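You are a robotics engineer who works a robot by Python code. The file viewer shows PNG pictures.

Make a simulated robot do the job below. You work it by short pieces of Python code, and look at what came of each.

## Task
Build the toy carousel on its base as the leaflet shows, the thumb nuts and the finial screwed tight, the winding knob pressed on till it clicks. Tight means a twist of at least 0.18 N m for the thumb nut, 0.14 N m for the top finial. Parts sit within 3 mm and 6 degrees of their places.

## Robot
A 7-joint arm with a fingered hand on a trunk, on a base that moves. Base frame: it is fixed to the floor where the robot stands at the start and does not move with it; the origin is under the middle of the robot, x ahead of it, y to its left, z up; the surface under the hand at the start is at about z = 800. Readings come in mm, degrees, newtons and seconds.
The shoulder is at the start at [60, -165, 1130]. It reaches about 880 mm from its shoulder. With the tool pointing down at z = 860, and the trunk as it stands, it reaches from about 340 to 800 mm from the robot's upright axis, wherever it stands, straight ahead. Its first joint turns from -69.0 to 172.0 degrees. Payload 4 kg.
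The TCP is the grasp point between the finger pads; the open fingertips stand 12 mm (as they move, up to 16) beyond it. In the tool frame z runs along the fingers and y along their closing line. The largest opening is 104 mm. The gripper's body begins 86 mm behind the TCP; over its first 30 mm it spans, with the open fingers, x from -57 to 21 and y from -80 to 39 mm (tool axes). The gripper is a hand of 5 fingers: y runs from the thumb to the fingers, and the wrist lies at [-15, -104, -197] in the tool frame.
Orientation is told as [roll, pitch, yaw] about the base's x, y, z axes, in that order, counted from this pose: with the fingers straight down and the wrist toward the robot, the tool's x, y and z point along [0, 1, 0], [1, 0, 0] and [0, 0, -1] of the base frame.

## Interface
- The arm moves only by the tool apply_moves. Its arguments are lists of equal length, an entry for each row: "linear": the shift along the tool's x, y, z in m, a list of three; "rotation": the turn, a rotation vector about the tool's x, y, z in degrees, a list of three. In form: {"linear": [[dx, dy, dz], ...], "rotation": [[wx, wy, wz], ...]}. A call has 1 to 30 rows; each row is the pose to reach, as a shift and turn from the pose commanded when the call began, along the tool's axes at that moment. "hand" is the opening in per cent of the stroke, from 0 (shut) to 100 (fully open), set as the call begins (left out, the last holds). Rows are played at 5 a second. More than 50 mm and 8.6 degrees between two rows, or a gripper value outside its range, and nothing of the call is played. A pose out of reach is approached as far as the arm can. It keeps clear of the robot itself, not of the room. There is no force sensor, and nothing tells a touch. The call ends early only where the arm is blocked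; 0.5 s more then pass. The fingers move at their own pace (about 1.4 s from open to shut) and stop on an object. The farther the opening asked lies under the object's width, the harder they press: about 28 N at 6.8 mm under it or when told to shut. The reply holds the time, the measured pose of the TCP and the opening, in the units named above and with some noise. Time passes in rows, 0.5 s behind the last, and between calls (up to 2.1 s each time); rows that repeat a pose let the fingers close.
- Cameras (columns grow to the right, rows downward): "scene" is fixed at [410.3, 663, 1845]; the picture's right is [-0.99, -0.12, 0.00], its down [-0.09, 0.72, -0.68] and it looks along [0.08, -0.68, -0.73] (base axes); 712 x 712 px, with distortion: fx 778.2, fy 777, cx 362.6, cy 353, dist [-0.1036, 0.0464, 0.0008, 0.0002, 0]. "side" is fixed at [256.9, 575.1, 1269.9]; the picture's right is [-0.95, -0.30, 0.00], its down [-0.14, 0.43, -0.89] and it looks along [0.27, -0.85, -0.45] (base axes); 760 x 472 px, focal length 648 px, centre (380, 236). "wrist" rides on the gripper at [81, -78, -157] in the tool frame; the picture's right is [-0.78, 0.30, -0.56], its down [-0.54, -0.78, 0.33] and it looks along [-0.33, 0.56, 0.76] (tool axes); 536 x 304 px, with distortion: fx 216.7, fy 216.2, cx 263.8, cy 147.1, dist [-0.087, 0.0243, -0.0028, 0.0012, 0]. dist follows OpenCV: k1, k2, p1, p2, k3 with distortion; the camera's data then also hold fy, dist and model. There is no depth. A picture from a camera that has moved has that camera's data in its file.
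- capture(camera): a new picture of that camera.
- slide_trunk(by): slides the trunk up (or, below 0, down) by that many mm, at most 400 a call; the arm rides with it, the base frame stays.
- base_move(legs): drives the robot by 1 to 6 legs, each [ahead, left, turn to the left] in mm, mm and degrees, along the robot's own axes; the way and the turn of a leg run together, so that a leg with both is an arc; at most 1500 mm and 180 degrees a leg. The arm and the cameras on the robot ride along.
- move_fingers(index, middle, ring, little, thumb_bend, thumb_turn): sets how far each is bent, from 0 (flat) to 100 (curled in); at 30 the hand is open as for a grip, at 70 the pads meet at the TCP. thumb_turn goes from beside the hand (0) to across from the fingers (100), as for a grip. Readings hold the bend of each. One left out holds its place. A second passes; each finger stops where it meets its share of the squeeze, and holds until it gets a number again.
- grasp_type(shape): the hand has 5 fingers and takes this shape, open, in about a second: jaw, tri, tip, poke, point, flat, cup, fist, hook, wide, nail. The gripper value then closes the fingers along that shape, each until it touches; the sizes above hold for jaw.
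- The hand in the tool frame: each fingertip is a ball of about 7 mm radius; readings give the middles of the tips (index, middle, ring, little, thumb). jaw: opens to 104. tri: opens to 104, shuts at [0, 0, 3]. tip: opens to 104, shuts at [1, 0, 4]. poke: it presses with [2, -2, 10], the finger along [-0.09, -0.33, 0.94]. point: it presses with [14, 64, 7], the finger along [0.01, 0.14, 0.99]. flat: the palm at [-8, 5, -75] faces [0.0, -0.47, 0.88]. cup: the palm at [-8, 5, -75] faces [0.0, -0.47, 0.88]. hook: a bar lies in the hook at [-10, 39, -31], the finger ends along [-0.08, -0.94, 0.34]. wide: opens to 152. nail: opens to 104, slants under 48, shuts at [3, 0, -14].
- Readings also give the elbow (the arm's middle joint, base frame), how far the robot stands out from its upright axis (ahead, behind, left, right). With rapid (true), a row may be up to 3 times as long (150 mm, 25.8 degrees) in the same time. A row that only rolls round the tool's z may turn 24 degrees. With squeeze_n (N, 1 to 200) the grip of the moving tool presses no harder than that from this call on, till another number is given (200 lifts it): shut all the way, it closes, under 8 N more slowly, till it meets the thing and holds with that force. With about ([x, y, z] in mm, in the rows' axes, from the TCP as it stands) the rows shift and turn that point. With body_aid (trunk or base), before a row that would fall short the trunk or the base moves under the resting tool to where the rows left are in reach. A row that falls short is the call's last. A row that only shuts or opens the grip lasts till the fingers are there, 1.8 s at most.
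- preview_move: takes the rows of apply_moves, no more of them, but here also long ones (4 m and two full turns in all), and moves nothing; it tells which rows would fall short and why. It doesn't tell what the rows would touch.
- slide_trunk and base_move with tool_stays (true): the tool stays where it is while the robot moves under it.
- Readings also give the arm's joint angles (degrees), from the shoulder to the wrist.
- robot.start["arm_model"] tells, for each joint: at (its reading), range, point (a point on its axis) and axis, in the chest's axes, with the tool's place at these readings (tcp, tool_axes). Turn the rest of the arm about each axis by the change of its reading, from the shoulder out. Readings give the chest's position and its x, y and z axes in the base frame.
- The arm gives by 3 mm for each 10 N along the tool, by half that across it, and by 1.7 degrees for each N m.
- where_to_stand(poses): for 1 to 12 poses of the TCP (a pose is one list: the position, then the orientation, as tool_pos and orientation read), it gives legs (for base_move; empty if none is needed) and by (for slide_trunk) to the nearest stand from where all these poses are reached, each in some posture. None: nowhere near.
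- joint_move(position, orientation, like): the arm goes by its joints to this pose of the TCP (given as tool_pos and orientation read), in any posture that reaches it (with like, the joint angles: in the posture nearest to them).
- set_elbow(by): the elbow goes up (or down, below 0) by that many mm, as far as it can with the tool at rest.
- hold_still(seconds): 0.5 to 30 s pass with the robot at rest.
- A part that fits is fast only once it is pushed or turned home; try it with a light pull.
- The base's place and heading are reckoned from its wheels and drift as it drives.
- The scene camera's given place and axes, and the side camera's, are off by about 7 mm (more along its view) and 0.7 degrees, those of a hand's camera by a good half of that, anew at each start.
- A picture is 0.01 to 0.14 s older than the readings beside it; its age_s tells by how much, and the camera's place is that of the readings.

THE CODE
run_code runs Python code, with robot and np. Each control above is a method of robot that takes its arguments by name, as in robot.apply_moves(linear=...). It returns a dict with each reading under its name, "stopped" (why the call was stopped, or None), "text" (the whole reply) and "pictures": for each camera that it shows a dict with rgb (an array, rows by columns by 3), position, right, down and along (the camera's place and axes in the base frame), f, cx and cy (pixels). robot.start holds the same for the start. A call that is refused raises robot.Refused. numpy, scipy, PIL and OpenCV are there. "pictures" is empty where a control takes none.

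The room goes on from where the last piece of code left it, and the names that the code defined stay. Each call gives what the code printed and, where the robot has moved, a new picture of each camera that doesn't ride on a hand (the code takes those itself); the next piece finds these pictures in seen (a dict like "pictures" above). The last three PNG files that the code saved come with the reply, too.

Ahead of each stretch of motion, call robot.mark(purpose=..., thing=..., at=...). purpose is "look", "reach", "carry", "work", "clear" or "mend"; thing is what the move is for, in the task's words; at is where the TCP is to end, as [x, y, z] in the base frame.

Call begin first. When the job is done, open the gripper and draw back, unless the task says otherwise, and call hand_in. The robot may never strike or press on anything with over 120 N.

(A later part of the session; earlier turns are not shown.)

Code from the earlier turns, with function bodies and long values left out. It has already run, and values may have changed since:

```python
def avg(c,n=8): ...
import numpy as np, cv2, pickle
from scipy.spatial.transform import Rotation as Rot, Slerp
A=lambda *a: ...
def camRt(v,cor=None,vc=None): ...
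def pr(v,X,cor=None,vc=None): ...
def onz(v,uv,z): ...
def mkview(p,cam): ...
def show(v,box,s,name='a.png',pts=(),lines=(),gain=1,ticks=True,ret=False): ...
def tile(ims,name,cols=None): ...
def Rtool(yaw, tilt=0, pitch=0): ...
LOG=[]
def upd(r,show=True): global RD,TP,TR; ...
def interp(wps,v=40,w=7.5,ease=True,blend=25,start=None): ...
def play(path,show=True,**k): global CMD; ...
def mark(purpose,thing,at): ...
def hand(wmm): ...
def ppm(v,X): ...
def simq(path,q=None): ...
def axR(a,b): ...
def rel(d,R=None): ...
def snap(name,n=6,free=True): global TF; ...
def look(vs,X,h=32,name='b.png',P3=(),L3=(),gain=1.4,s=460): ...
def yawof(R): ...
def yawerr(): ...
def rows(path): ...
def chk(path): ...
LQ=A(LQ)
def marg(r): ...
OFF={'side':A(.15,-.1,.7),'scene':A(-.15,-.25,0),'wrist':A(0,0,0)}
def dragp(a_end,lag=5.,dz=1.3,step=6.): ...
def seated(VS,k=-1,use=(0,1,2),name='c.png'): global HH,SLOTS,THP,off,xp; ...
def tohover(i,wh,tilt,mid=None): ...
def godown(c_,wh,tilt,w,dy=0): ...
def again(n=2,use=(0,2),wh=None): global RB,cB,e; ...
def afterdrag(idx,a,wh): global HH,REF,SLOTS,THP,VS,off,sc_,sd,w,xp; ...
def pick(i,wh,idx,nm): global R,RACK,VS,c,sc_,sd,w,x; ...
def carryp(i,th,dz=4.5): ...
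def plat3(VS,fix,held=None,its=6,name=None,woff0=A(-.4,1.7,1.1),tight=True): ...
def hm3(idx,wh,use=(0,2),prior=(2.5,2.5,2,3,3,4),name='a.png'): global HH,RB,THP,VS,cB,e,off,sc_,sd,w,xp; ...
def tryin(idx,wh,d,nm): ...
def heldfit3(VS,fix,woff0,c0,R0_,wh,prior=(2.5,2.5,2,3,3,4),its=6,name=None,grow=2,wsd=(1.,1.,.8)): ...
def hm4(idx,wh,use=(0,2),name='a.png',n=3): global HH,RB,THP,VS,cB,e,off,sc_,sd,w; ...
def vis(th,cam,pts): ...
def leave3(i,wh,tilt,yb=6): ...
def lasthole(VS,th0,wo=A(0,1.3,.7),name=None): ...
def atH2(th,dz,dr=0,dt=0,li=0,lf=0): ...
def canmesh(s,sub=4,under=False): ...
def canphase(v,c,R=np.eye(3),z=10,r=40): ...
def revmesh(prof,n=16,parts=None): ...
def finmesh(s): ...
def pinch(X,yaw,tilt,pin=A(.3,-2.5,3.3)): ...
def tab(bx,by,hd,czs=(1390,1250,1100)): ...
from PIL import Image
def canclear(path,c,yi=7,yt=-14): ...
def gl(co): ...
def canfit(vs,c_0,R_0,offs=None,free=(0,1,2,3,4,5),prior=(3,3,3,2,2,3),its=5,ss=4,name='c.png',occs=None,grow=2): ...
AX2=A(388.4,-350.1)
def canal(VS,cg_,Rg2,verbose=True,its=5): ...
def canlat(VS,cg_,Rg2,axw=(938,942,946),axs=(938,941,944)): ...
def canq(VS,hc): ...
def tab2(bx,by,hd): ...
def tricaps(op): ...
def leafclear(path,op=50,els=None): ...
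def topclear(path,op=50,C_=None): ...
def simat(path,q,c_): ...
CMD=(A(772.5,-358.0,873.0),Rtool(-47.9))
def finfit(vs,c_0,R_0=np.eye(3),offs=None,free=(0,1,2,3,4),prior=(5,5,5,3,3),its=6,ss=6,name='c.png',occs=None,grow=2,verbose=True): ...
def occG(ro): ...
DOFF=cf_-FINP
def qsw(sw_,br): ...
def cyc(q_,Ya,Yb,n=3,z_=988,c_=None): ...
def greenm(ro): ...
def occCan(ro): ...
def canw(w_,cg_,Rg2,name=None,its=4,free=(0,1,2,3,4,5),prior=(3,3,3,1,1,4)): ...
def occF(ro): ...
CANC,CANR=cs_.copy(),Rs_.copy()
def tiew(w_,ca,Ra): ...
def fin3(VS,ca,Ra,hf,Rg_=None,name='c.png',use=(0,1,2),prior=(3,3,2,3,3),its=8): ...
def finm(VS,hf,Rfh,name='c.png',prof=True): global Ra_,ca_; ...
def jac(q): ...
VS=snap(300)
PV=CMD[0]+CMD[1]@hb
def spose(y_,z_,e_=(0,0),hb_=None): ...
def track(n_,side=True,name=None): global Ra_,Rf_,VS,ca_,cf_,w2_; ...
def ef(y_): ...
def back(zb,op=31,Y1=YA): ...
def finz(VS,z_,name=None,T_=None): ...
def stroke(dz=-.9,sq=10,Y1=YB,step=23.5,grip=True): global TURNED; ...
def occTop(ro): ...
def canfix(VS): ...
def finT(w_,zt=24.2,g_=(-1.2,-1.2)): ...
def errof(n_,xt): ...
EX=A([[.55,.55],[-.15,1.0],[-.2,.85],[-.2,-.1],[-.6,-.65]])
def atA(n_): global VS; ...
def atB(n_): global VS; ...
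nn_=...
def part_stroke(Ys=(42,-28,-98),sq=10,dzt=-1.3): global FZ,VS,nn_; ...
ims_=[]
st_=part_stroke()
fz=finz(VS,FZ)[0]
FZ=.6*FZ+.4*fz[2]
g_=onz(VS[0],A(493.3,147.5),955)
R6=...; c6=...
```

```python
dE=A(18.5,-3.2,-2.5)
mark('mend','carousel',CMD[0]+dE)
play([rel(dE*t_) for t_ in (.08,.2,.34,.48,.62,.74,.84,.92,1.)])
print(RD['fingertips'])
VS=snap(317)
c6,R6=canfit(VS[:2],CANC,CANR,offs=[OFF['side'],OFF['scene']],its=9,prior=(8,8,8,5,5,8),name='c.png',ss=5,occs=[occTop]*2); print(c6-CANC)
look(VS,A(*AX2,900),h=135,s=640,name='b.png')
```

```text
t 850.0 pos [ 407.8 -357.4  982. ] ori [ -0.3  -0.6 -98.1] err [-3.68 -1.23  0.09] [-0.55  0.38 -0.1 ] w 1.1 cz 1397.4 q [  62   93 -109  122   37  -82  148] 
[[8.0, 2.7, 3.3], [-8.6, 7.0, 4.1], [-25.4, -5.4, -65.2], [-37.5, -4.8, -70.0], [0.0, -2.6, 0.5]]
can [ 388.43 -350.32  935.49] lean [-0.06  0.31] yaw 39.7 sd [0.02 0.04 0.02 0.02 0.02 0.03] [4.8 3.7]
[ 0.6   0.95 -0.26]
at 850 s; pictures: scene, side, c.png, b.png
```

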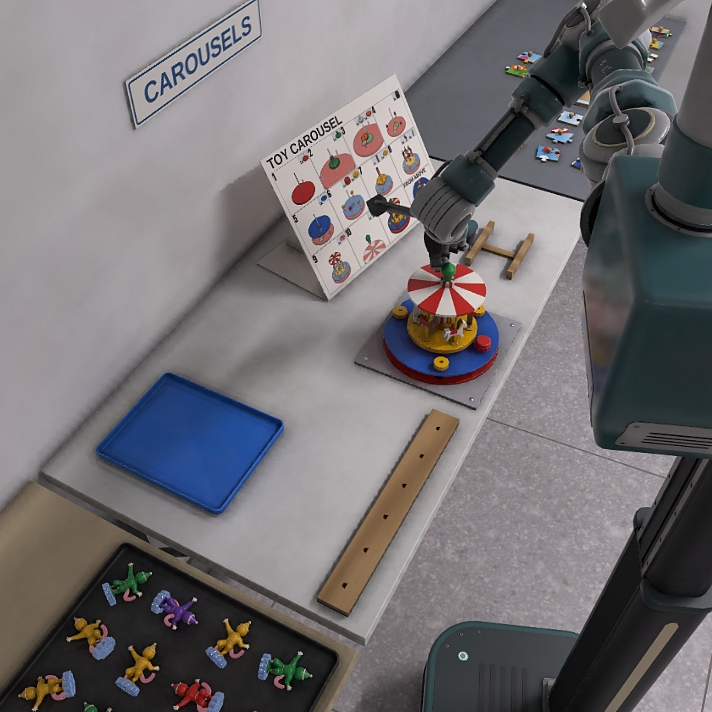

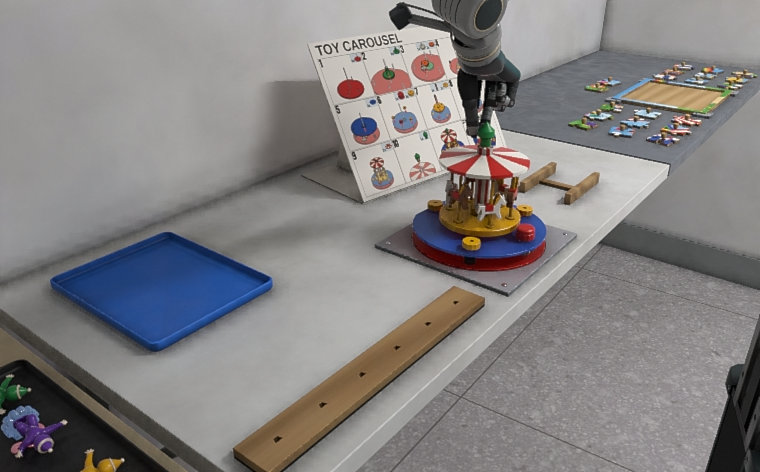

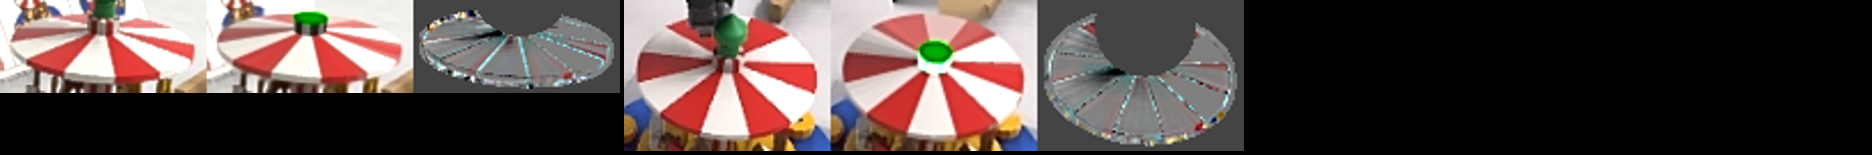

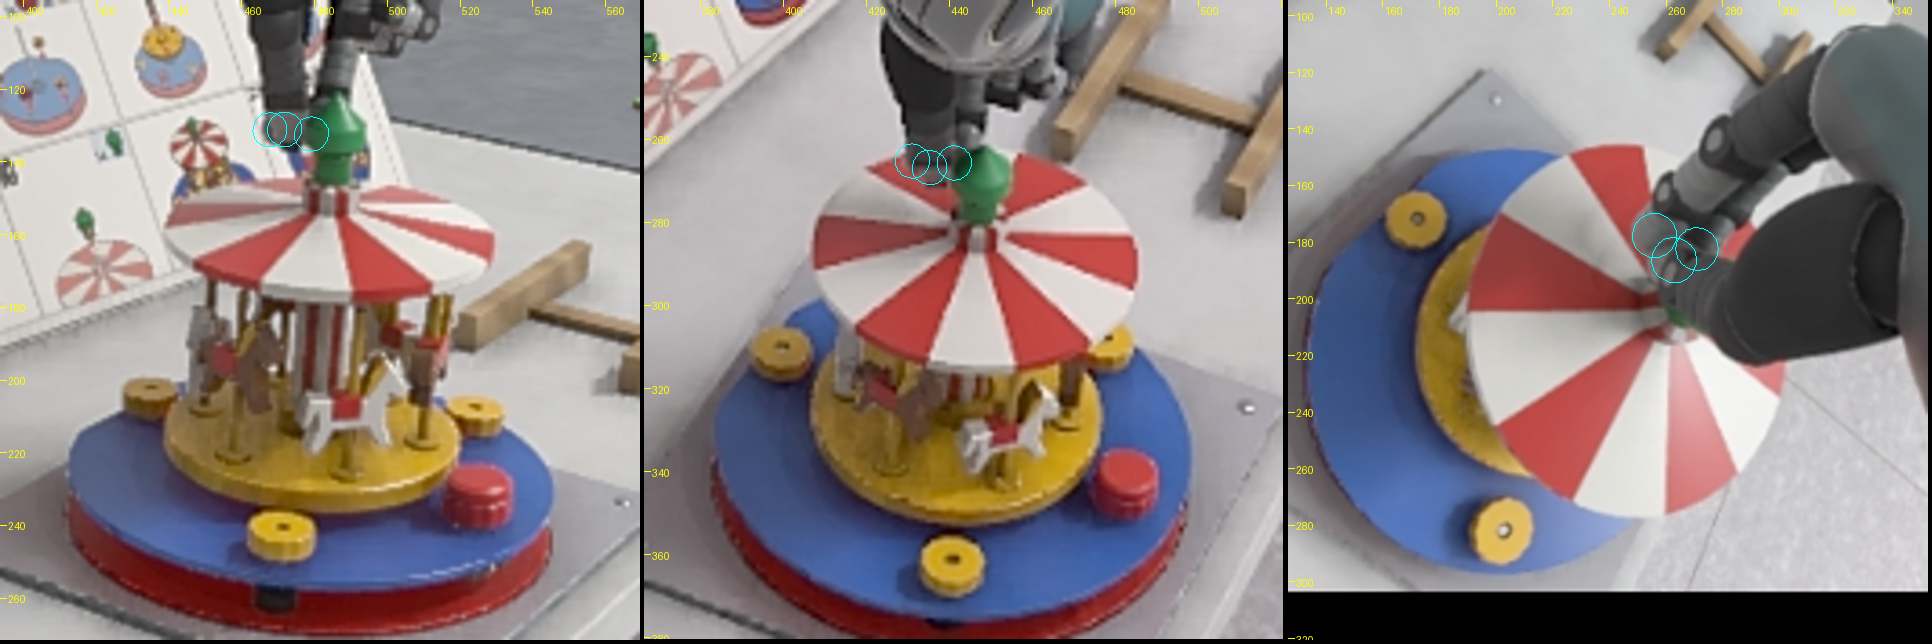

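```python
PV0=PV.copy(); CANC0=CANC.copy()
PV=PV0+A(.5,.7,0); FZ=961.9
mark('work','top finial',A(PV[0],PV[1],FZ+23))
zb=FZ+19.4
pth=[CMD,(CMD[0]*.5+spose(-98,zb,ef(-98))[0]*.5,CMD[1]),spose(-98,zb,ef(-98))]+[spose(y_,zb,ef(y_)) for y_ in (-75,-52,-29,-6,-10,-10)]
chk(pth); play(pth,hand=hand(36))
VS=snap(318)
CANC,CANR=canfit(VS[:2],c6,R6,offs=[OFF['side'],OFF['scene']],its=6,name=None,ss=5,occs=[occTop]*2); AXF=CANC+A(.15,-.05,0)
fz,Rz_=finz(VS,FZ,'c.png'); print('finial',fz,np.degrees(Rz_[:2,2]),'hub top',CANC[2]+25)
xt_=finT(VS[2],CMD[0][2]+.8-fz[2]); print(xt_,RD['fingertips'])
look(VS,A(*AX2,975),h=40,s=600,name='b.png')
```

```text
t 853.5 pos [ 390.9 -348.3  986.4] ori [ -0.5   0.2 -10.2] err [-3.05  1.13  1.1 ] [-0.46  0.28 -0.2 ] w 36.8 cz 1398.5 q [  55  112 -115  119  -23  -16  111] 
can [ 388.5  -350.26  935.52] lean [-0.1  0.1] yaw 39.6 sd [0.02 0.03 0.03 0.02 0.02 0.03] [5.2 3.9]
finial [ 388.56 -350.4   961.55] [ 0.8  -0.16] hub top 960.5197352319633
[-0.64 -0.49] [[9.6, 25.5, 3.7], [-8.8, 24.9, 3.1], [-25.5, -7.5, -55.4], [-36.7, -8.1, -62.4], [0.3, -26.5, 3.3]]
at 853 s; pictures: scene, side, c.png, b.png
```

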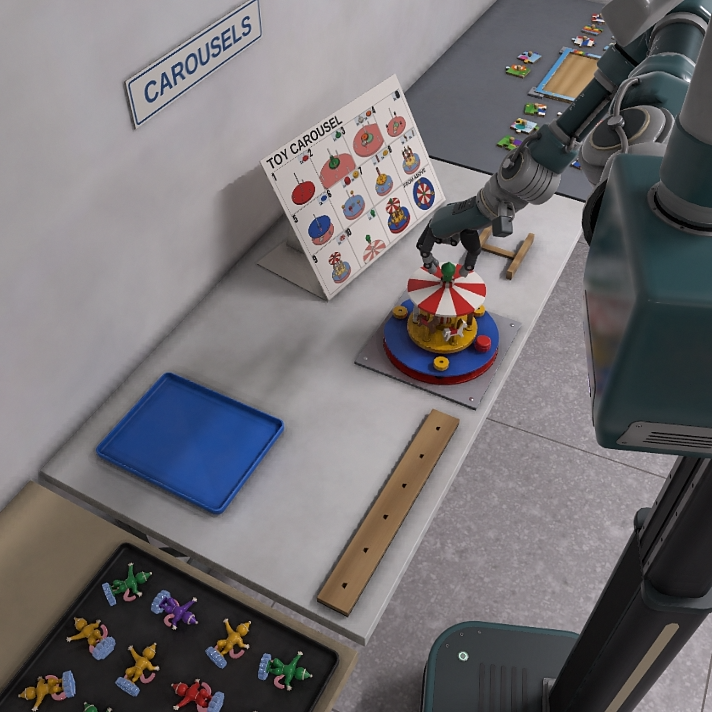

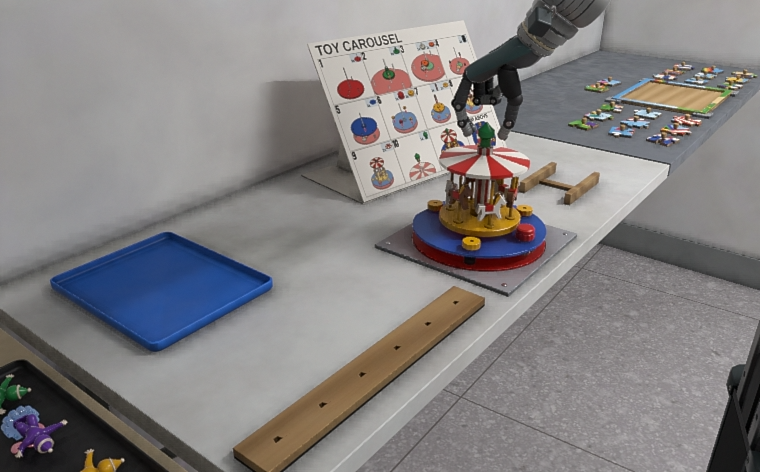

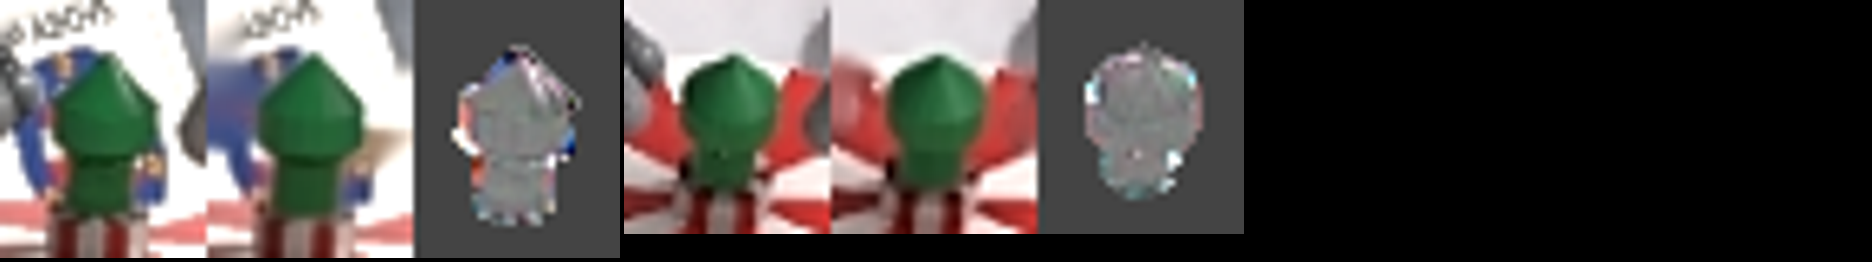

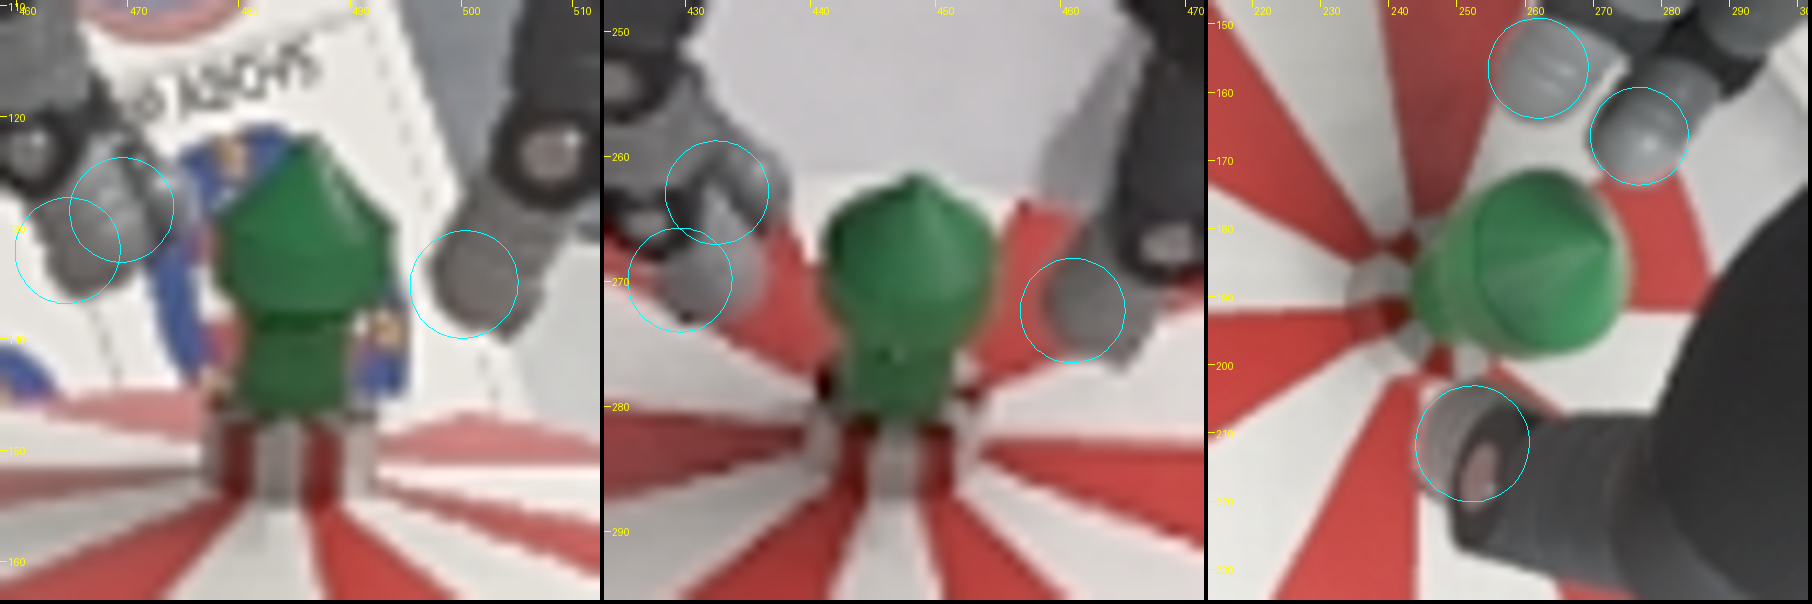

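```python
FZ=961.55; hb=A(-.8,-.6,4.); PVt=CMD[0]+CMD[1]@hb; ims_=[]
def tpose(y_,dz=0,sh=(0,0)): R_=Rtool(y_); return (PVt+A(*sh,dz)-R_@hb,R_)
def tmeas(n_):
    global VS
    VS=snap(n_,n=8); c_,R_=canfit(VS[:2],CANC,CANR,offs=[OFF['side'],OFF['scene']],its=7,prior=(6,6,6,4,4,6),name=None,ss=5,occs=[occTop]*2)
    xt=finT(VS[2],CMD[0][2]+1.3-FZ-(c_[2]-CANC[2]),hb[:2]); f_=RD['fingertips']
    print('  ',n_,'yaw',round(yawof(CMD[1])),'yawerr',round(yawerr(),2),'disp',np.round(c_-CANC,2),'xt',np.round(xt,2),'w',RD['grip_width'],f_[0],f_[1],f_[4])
    ims_.append(show(VS[2],(240,158,290,212),6,ret=True,gain=1.5)); return c_-CANC,xt
play([CMD],hand=0,squeeze_n=20,show=False)
play([tpose(-10,-1.)]*2,show=False)
d0_,x0_=tmeas(319)
play([tpose(-15,-1.2),tpose(-20,-1.3)],show=False)
d1_,x1_=tmeas(320)
tile(ims_,'b.png',6)
```

```text
can [ 388.47 -350.04  935.65] lean [-0.06  0.03] yaw 39.6 sd [0.02 0.03 0.02 0.02 0.03 0.03] [5.2 3.5]
   319 yaw -10 yawerr -0.2 disp [-0.03  0.22  0.13] xt [-0.44 -1.09] w 16.6 [9.2, 12.6, 4.1] [-9.1, 14.5, 2.8] [0.1, -17.5, 3.0]
can [ 388.48 -350.16  935.61] lean [-0.09  0.07] yaw 39.6 sd [0.02 0.04 0.03 0.02 0.02 0.03] [4.8 3.6]
   320 yaw -20 yawerr 0.2 disp [-0.02  0.1   0.09] xt [-1.54 -1.11] w 15.2 [9.4, 12.6, 4.3] [-7.8, 13.8, 4.5] [-2.7, -18.1, 2.5]
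at 856 s; pictures: scene, side, b.png
```

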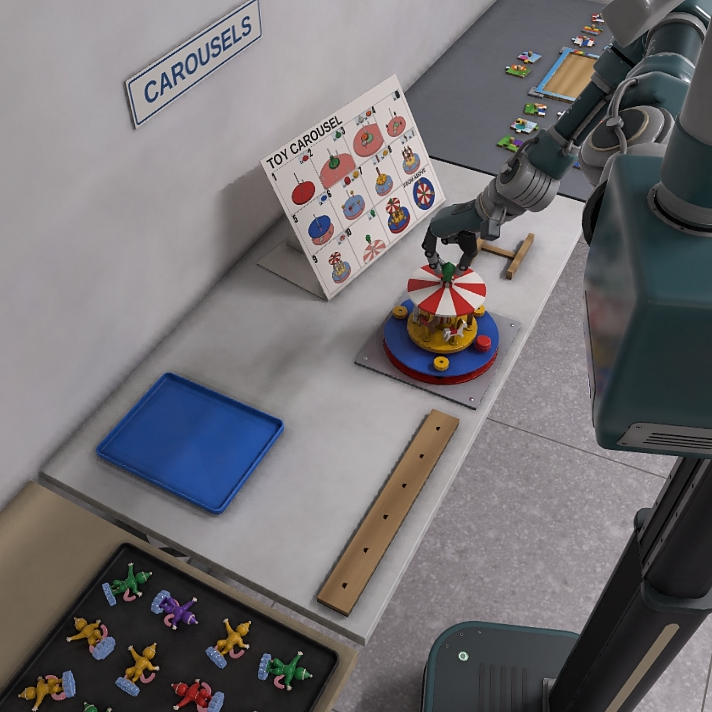

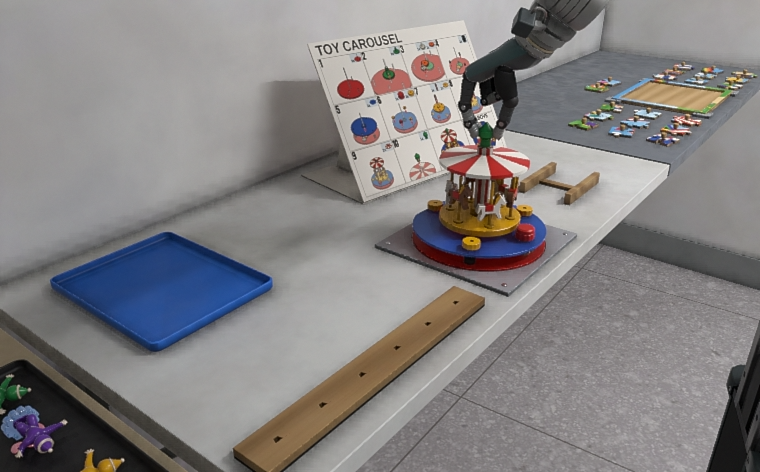

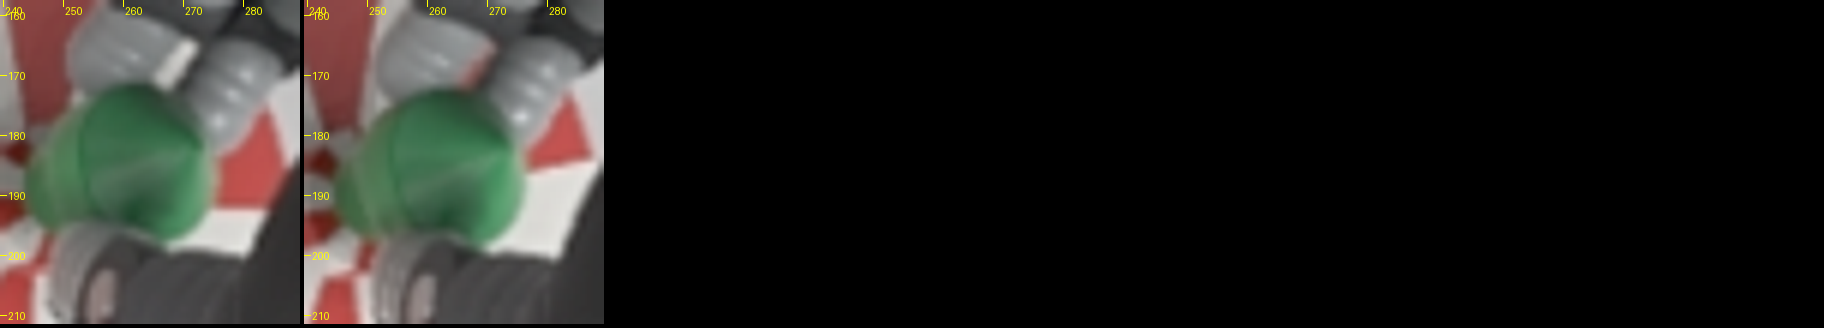

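```python
play([tpose(-25,-1.4),tpose(-30,-1.5)],show=False)
d2_,x2_=tmeas(321)
tile(ims_,'b.png',6)
```

```text
can [ 388.35 -350.39  935.76] lean [-0.08  0.17] yaw 39.2 sd [0.02 0.03 0.03 0.03 0.02 0.03] [5.  3.8]
   321 yaw -30 yawerr 0.1 disp [-0.15 -0.13  0.24] xt [-1.94 -1.39] w 15.1 [9.4, 12.6, 4.3] [-7.8, 15.6, 4.1] [-5.1, -18.5, 1.4]
at 857 s; pictures: scene, side, b.png
```

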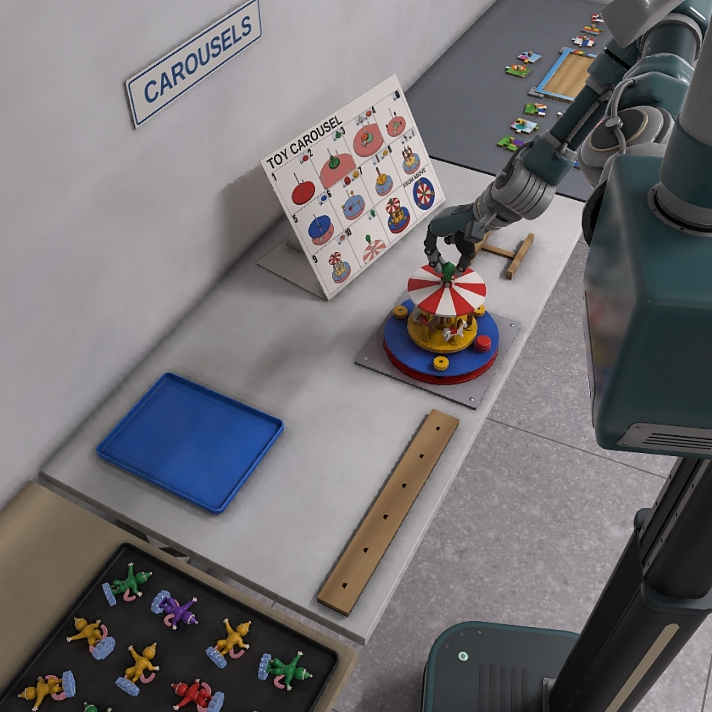

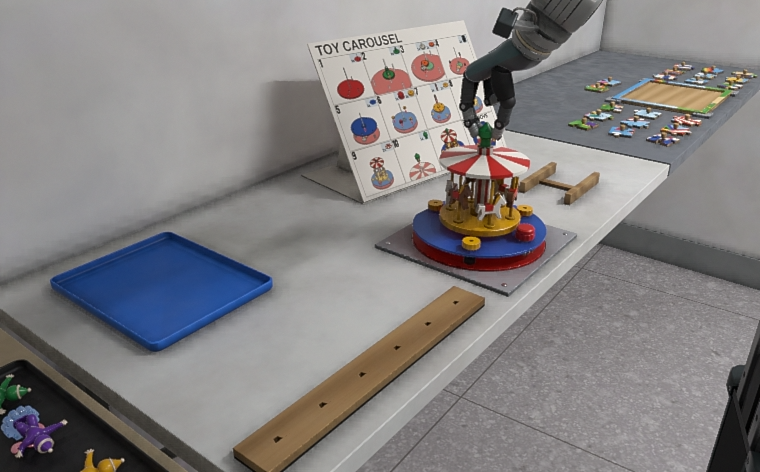

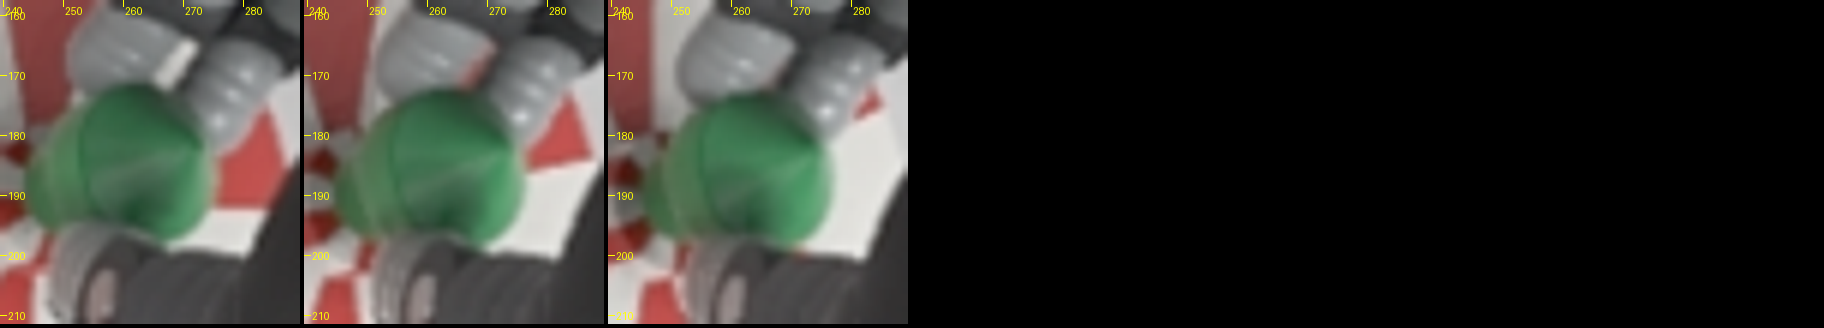

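```python
print([(l_['t'],l_['fingertips'][4][0],l_['grip_width']) for l_ in LOG if l_.get('shape')=='tri' and l_['fingertips'][4][0]<-2.5][-30:])
play([tpose(-34,-1.55),tpose(-38,-1.6)],show=False)
d3_,x3_=tmeas(322)
tile(ims_,'b.png',6)
```

```text
[(315.1, -4.0, 18.8), (320.0, -4.6, 17.2), (324.1, -7.8, 7.9), (413.3, -4.7, 16.4), (418.3, -7.1, 16.1), (498.6, -2.7, 19.2), (504.1, -5.5, 17.4), (507.4, -7.5, 14.6), (856.5, -2.7, 15.2), (857.3, -5.1, 15.1)]
can [ 388.25 -350.34  935.77] lean [-0.1   0.15] yaw 39.2 sd [0.02 0.04 0.03 0.02 0.02 0.03] [5.2 3.9]
   322 yaw -38 yawerr 0.3 disp [-0.25 -0.08  0.25] xt [-1.39 -0.68] w 15.0 [9.4, 12.6, 4.3] [-9.3, 14.4, 3.8] [-3.6, -16.3, 2.4]
at 858 s; pictures: scene, side, b.png
```

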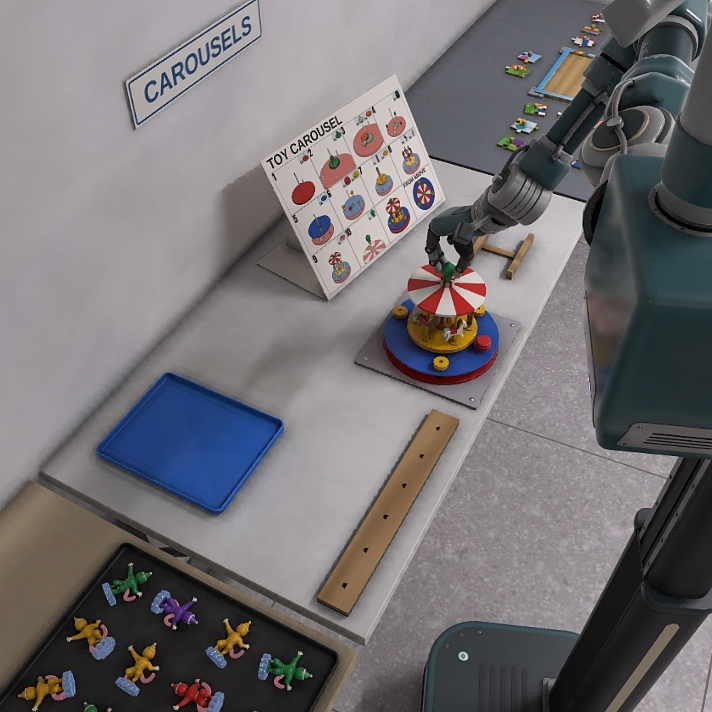

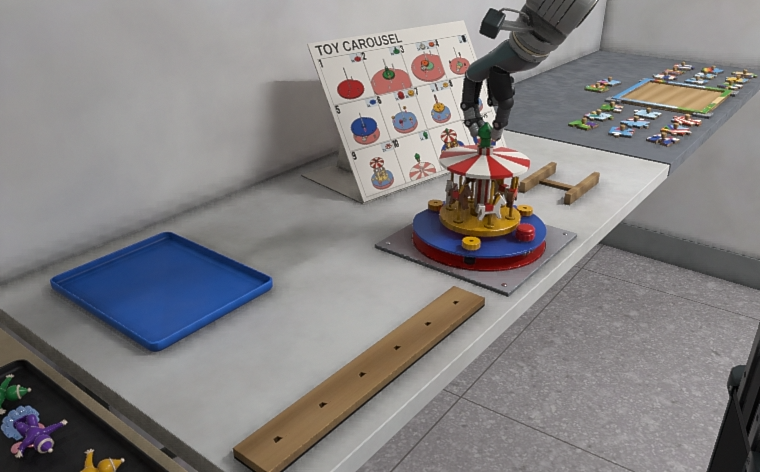

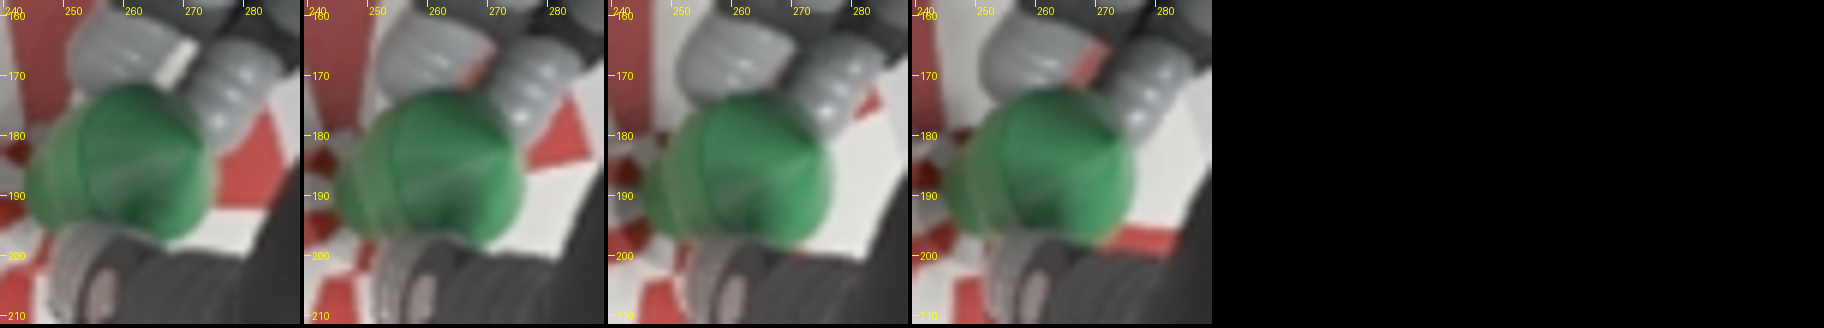

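```python
wa=mkview(avg('wrist',10),'wrist'); oa=RD['orientation']; qa_=RD['joint angles']
mark('clear','top finial',CMD[0]+A(0,0,60))
play([CMD]*2,hand=hand(40))
wb=mkview(avg('wrist',10),'wrist'); print(oa,RD['orientation'],qa_,RD['joint angles'])
VS=snap(323)
tile([Image.fromarray(np.clip(i_,0,255).astype(np.uint8)).resize((965,547),Image.BICUBIC) for i_ in (wa['rgb']*1.3,wb['rgb']*1.3,128+3*(wb['rgb'].astype(float)-wa['rgb']))],'a.png',2)
```

```text
t 859.8 pos [ 391.5 -349.4  984.5] ori [ -0.2   0.  -38.1] err [-2.69  0.45  0.8 ] [-0.16  0.12 -0.1 ] w 40.9 cz 1401.0 q [  54  108 -114  125   -5  -41  119] 
[-0.3, 0.0, -37.7] [-0.2, 0.0, -38.1] [53.5, 108.5, -114.3, 125.4, -4.8, -40.3, 118.4] [53.6, 108.3, -114.4, 125.4, -4.7, -40.8, 118.8]
at 860 s; pictures: scene, side, a.png
```

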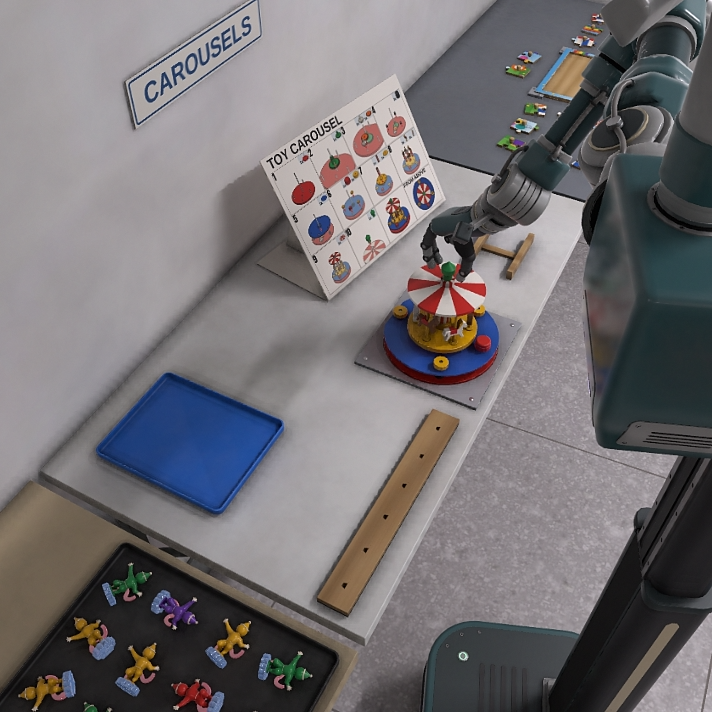

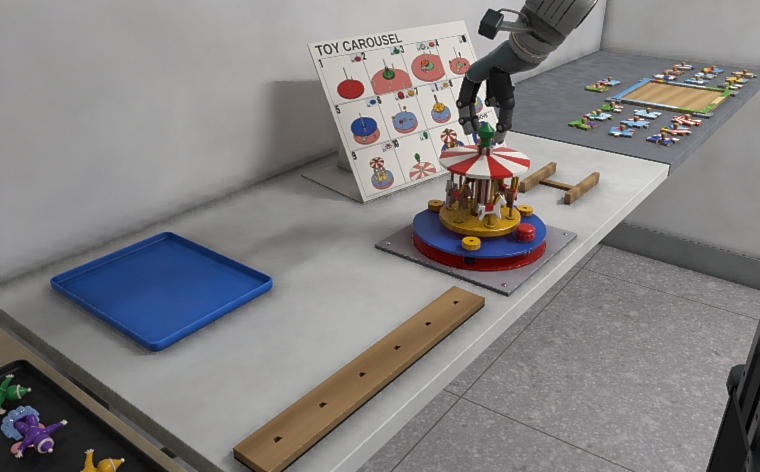

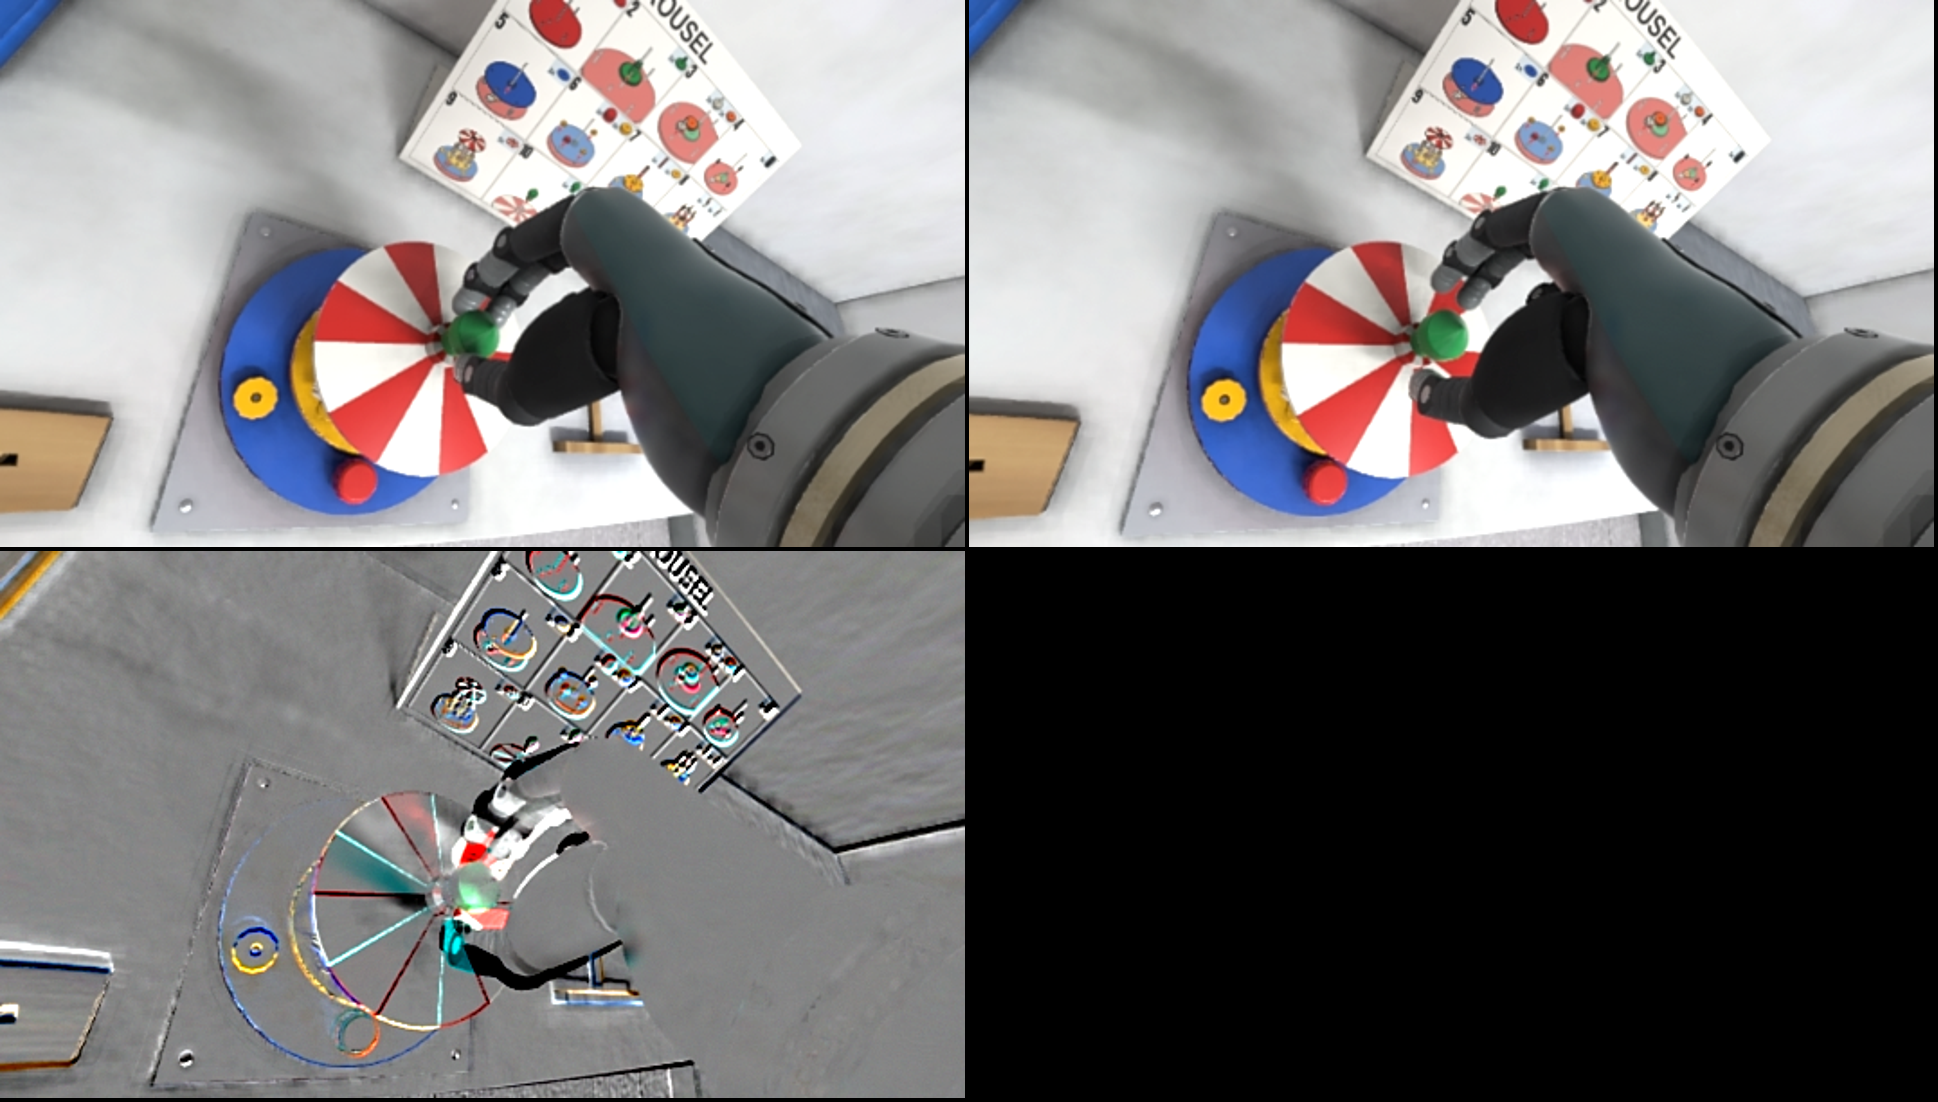

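```python
ga,gb=[cv2.cvtColor(np.clip(w_['rgb'],0,255).astype(np.uint8),cv2.COLOR_RGB2GRAY) for w_ in (wa,wb)]
msk=np.zeros_like(ga); msk[5:100,235:440]=255; msk[215:290,2:70]=255; msk[272:298,80:115]=255; msk[115:135,135:158]=255; msk[235:255,303:350]=255
p0=cv2.goodFeaturesToTrack(ga,200,.01,5,mask=msk); p1,okk,_=cv2.calcOpticalFlowPyrLK(ga,gb,p0,None,winSize=(13,13)); p0,p1=p0[okk[:,0]>0,0],p1[okk[:,0]>0,0]
w_=VS[2]; t_=camRt(w_)[1]; nL=np.cross(LQ[1]-LQ[0],LQ[3]-LQ[0]); Xs_=[]
for u_ in p1:
    X_=onz(w_,u_.astype(float),803.)
    if u_[1]<102 and u_[0]>230:
        d2=onz(w_,u_.astype(float),t_[2]-10)-t_; X_=t_+d2*((LQ[0]+DOFF-t_)@nL)/(d2@nL)
    Xs_.append(X_)
Xs_=A(Xs_); Pc_=TF[0]
from scipy.optimize import least_squares
rs_=least_squares(lambda x_:(pr(w_,(Xs_-Pc_)@Rot.from_rotvec(np.radians(x_[3:])).as_matrix().T+Pc_+x_[:3])-pr(w_,Xs_)-(p0-p1)).ravel(),np.zeros(6),loss='soft_l1',f_scale=.1)
print(len(p0),np.round(rs_.x,2),'rms',np.round(np.median(np.abs(rs_.fun)),3),'twist N m',round(abs(rs_.x[5])/1.7,2))
wR=[(CMD[0]+A(0,0,45),CMD[1]),(A(400,-300,1090),Rtool(-25)),(A(470,-130,1120),Rtool(0))]
pR=interp(wR,v=30); rR=simq(pR); print(len(pR),marg(rR),np.round(rR[-1][2]),robot.preview_move(**rows(pR))['text'][:40])
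print([np.round(p_-CMD[0]) for p_,_ in pR[:5]])
```

```text
166 [ 0.34 -1.1  -1.38  0.14  0.02 -0.69] rms 0.053 twist N m 0.41
12 (array([ 58,  24,  35,   1, 132,  76,  56]), np.float64(35.18), array([ -8, 113, -27, 143,  32, -34,  86])) [ 244. -364. 1522.] would fall short: row 7, 8, 9, 10, 11, 1
[array([ 0.,  0., 14.]), array([ 0.,  0., 42.]), array([ 2., 16., 65.]), array([ 4., 34., 87.]), array([  7.,  52., 107.])]
at 860 s; pictures: scene, side
```

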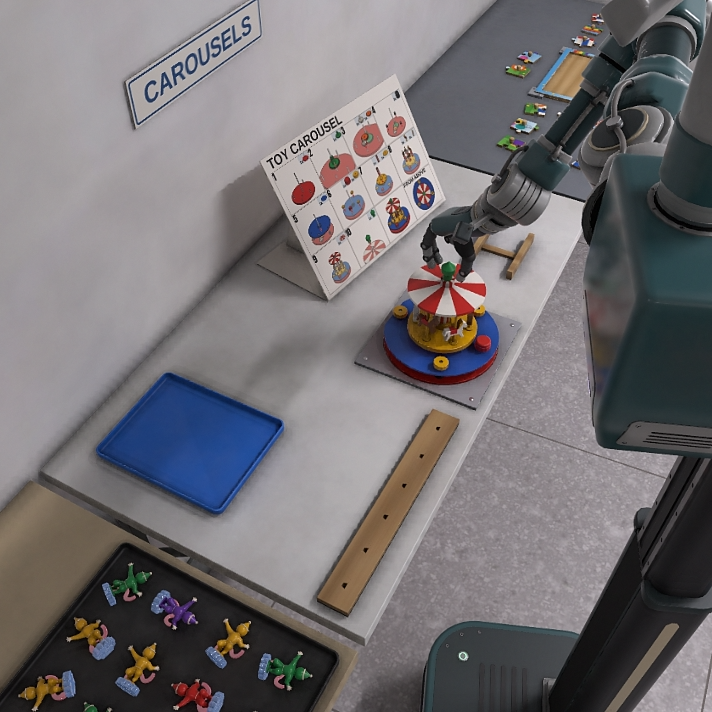

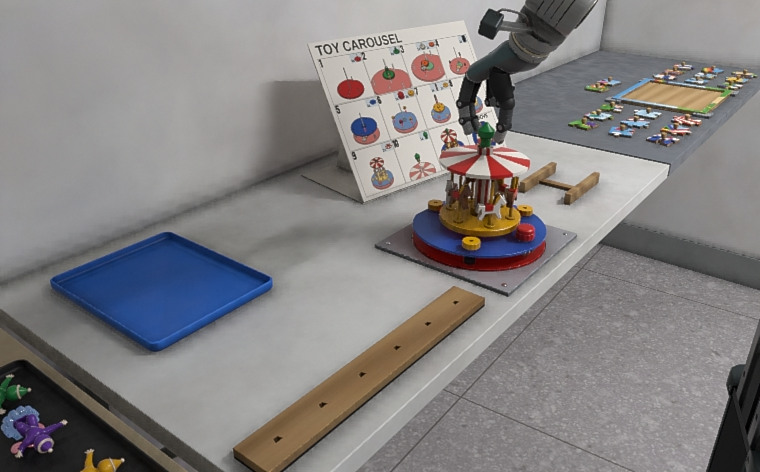

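```python
wR=[(CMD[0]+A(0,0,48),CMD[1]),(A(490,-350,1125),Rtool(-25))]
pR=interp(wR,v=28); rR=simq(pR); print(len(pR),marg(rR),min(leafclear([(p_-DOFF,R_) for p_,R_ in pR],104,[x_[2] for x_ in rR]))); chk(pR)
print([np.round(p_-CMD[0]) for p_,_ in pR])
mark('clear','top finial',wR[-1][0])
play(pR,hand=100)
VS=snap(324,n=10)
look(VS,A(*AX2,900),h=135,s=640,name='b.png')
```

```text
8 (array([100,  30,  35,  14, 121,  76,  56]), np.float64(0.01), array([ 34, 117, -69, 126,  43, -30,  76])) 230
[array([ 0.,  0., 13.]), array([ 0.,  0., 39.]), array([12., -0., 60.]), array([31., -0., 78.]), array([49., -0., 96.]), array([ 68.,  -0., 114.]), array([ 87.,  -0., 132.]), array([ 96.,  -0., 141.])]
t 862.4 pos [ 487.8 -348.2 1125. ] ori [  0.   -0.1 -25.3] err [-2.2  1.8  0. ] [-0.04 -0.09 -0.3 ] w 98.3 cz 1401.0 q [ 33 118 -68 128  42 -31  78]
at 862 s; pictures: scene, side, b.png
```

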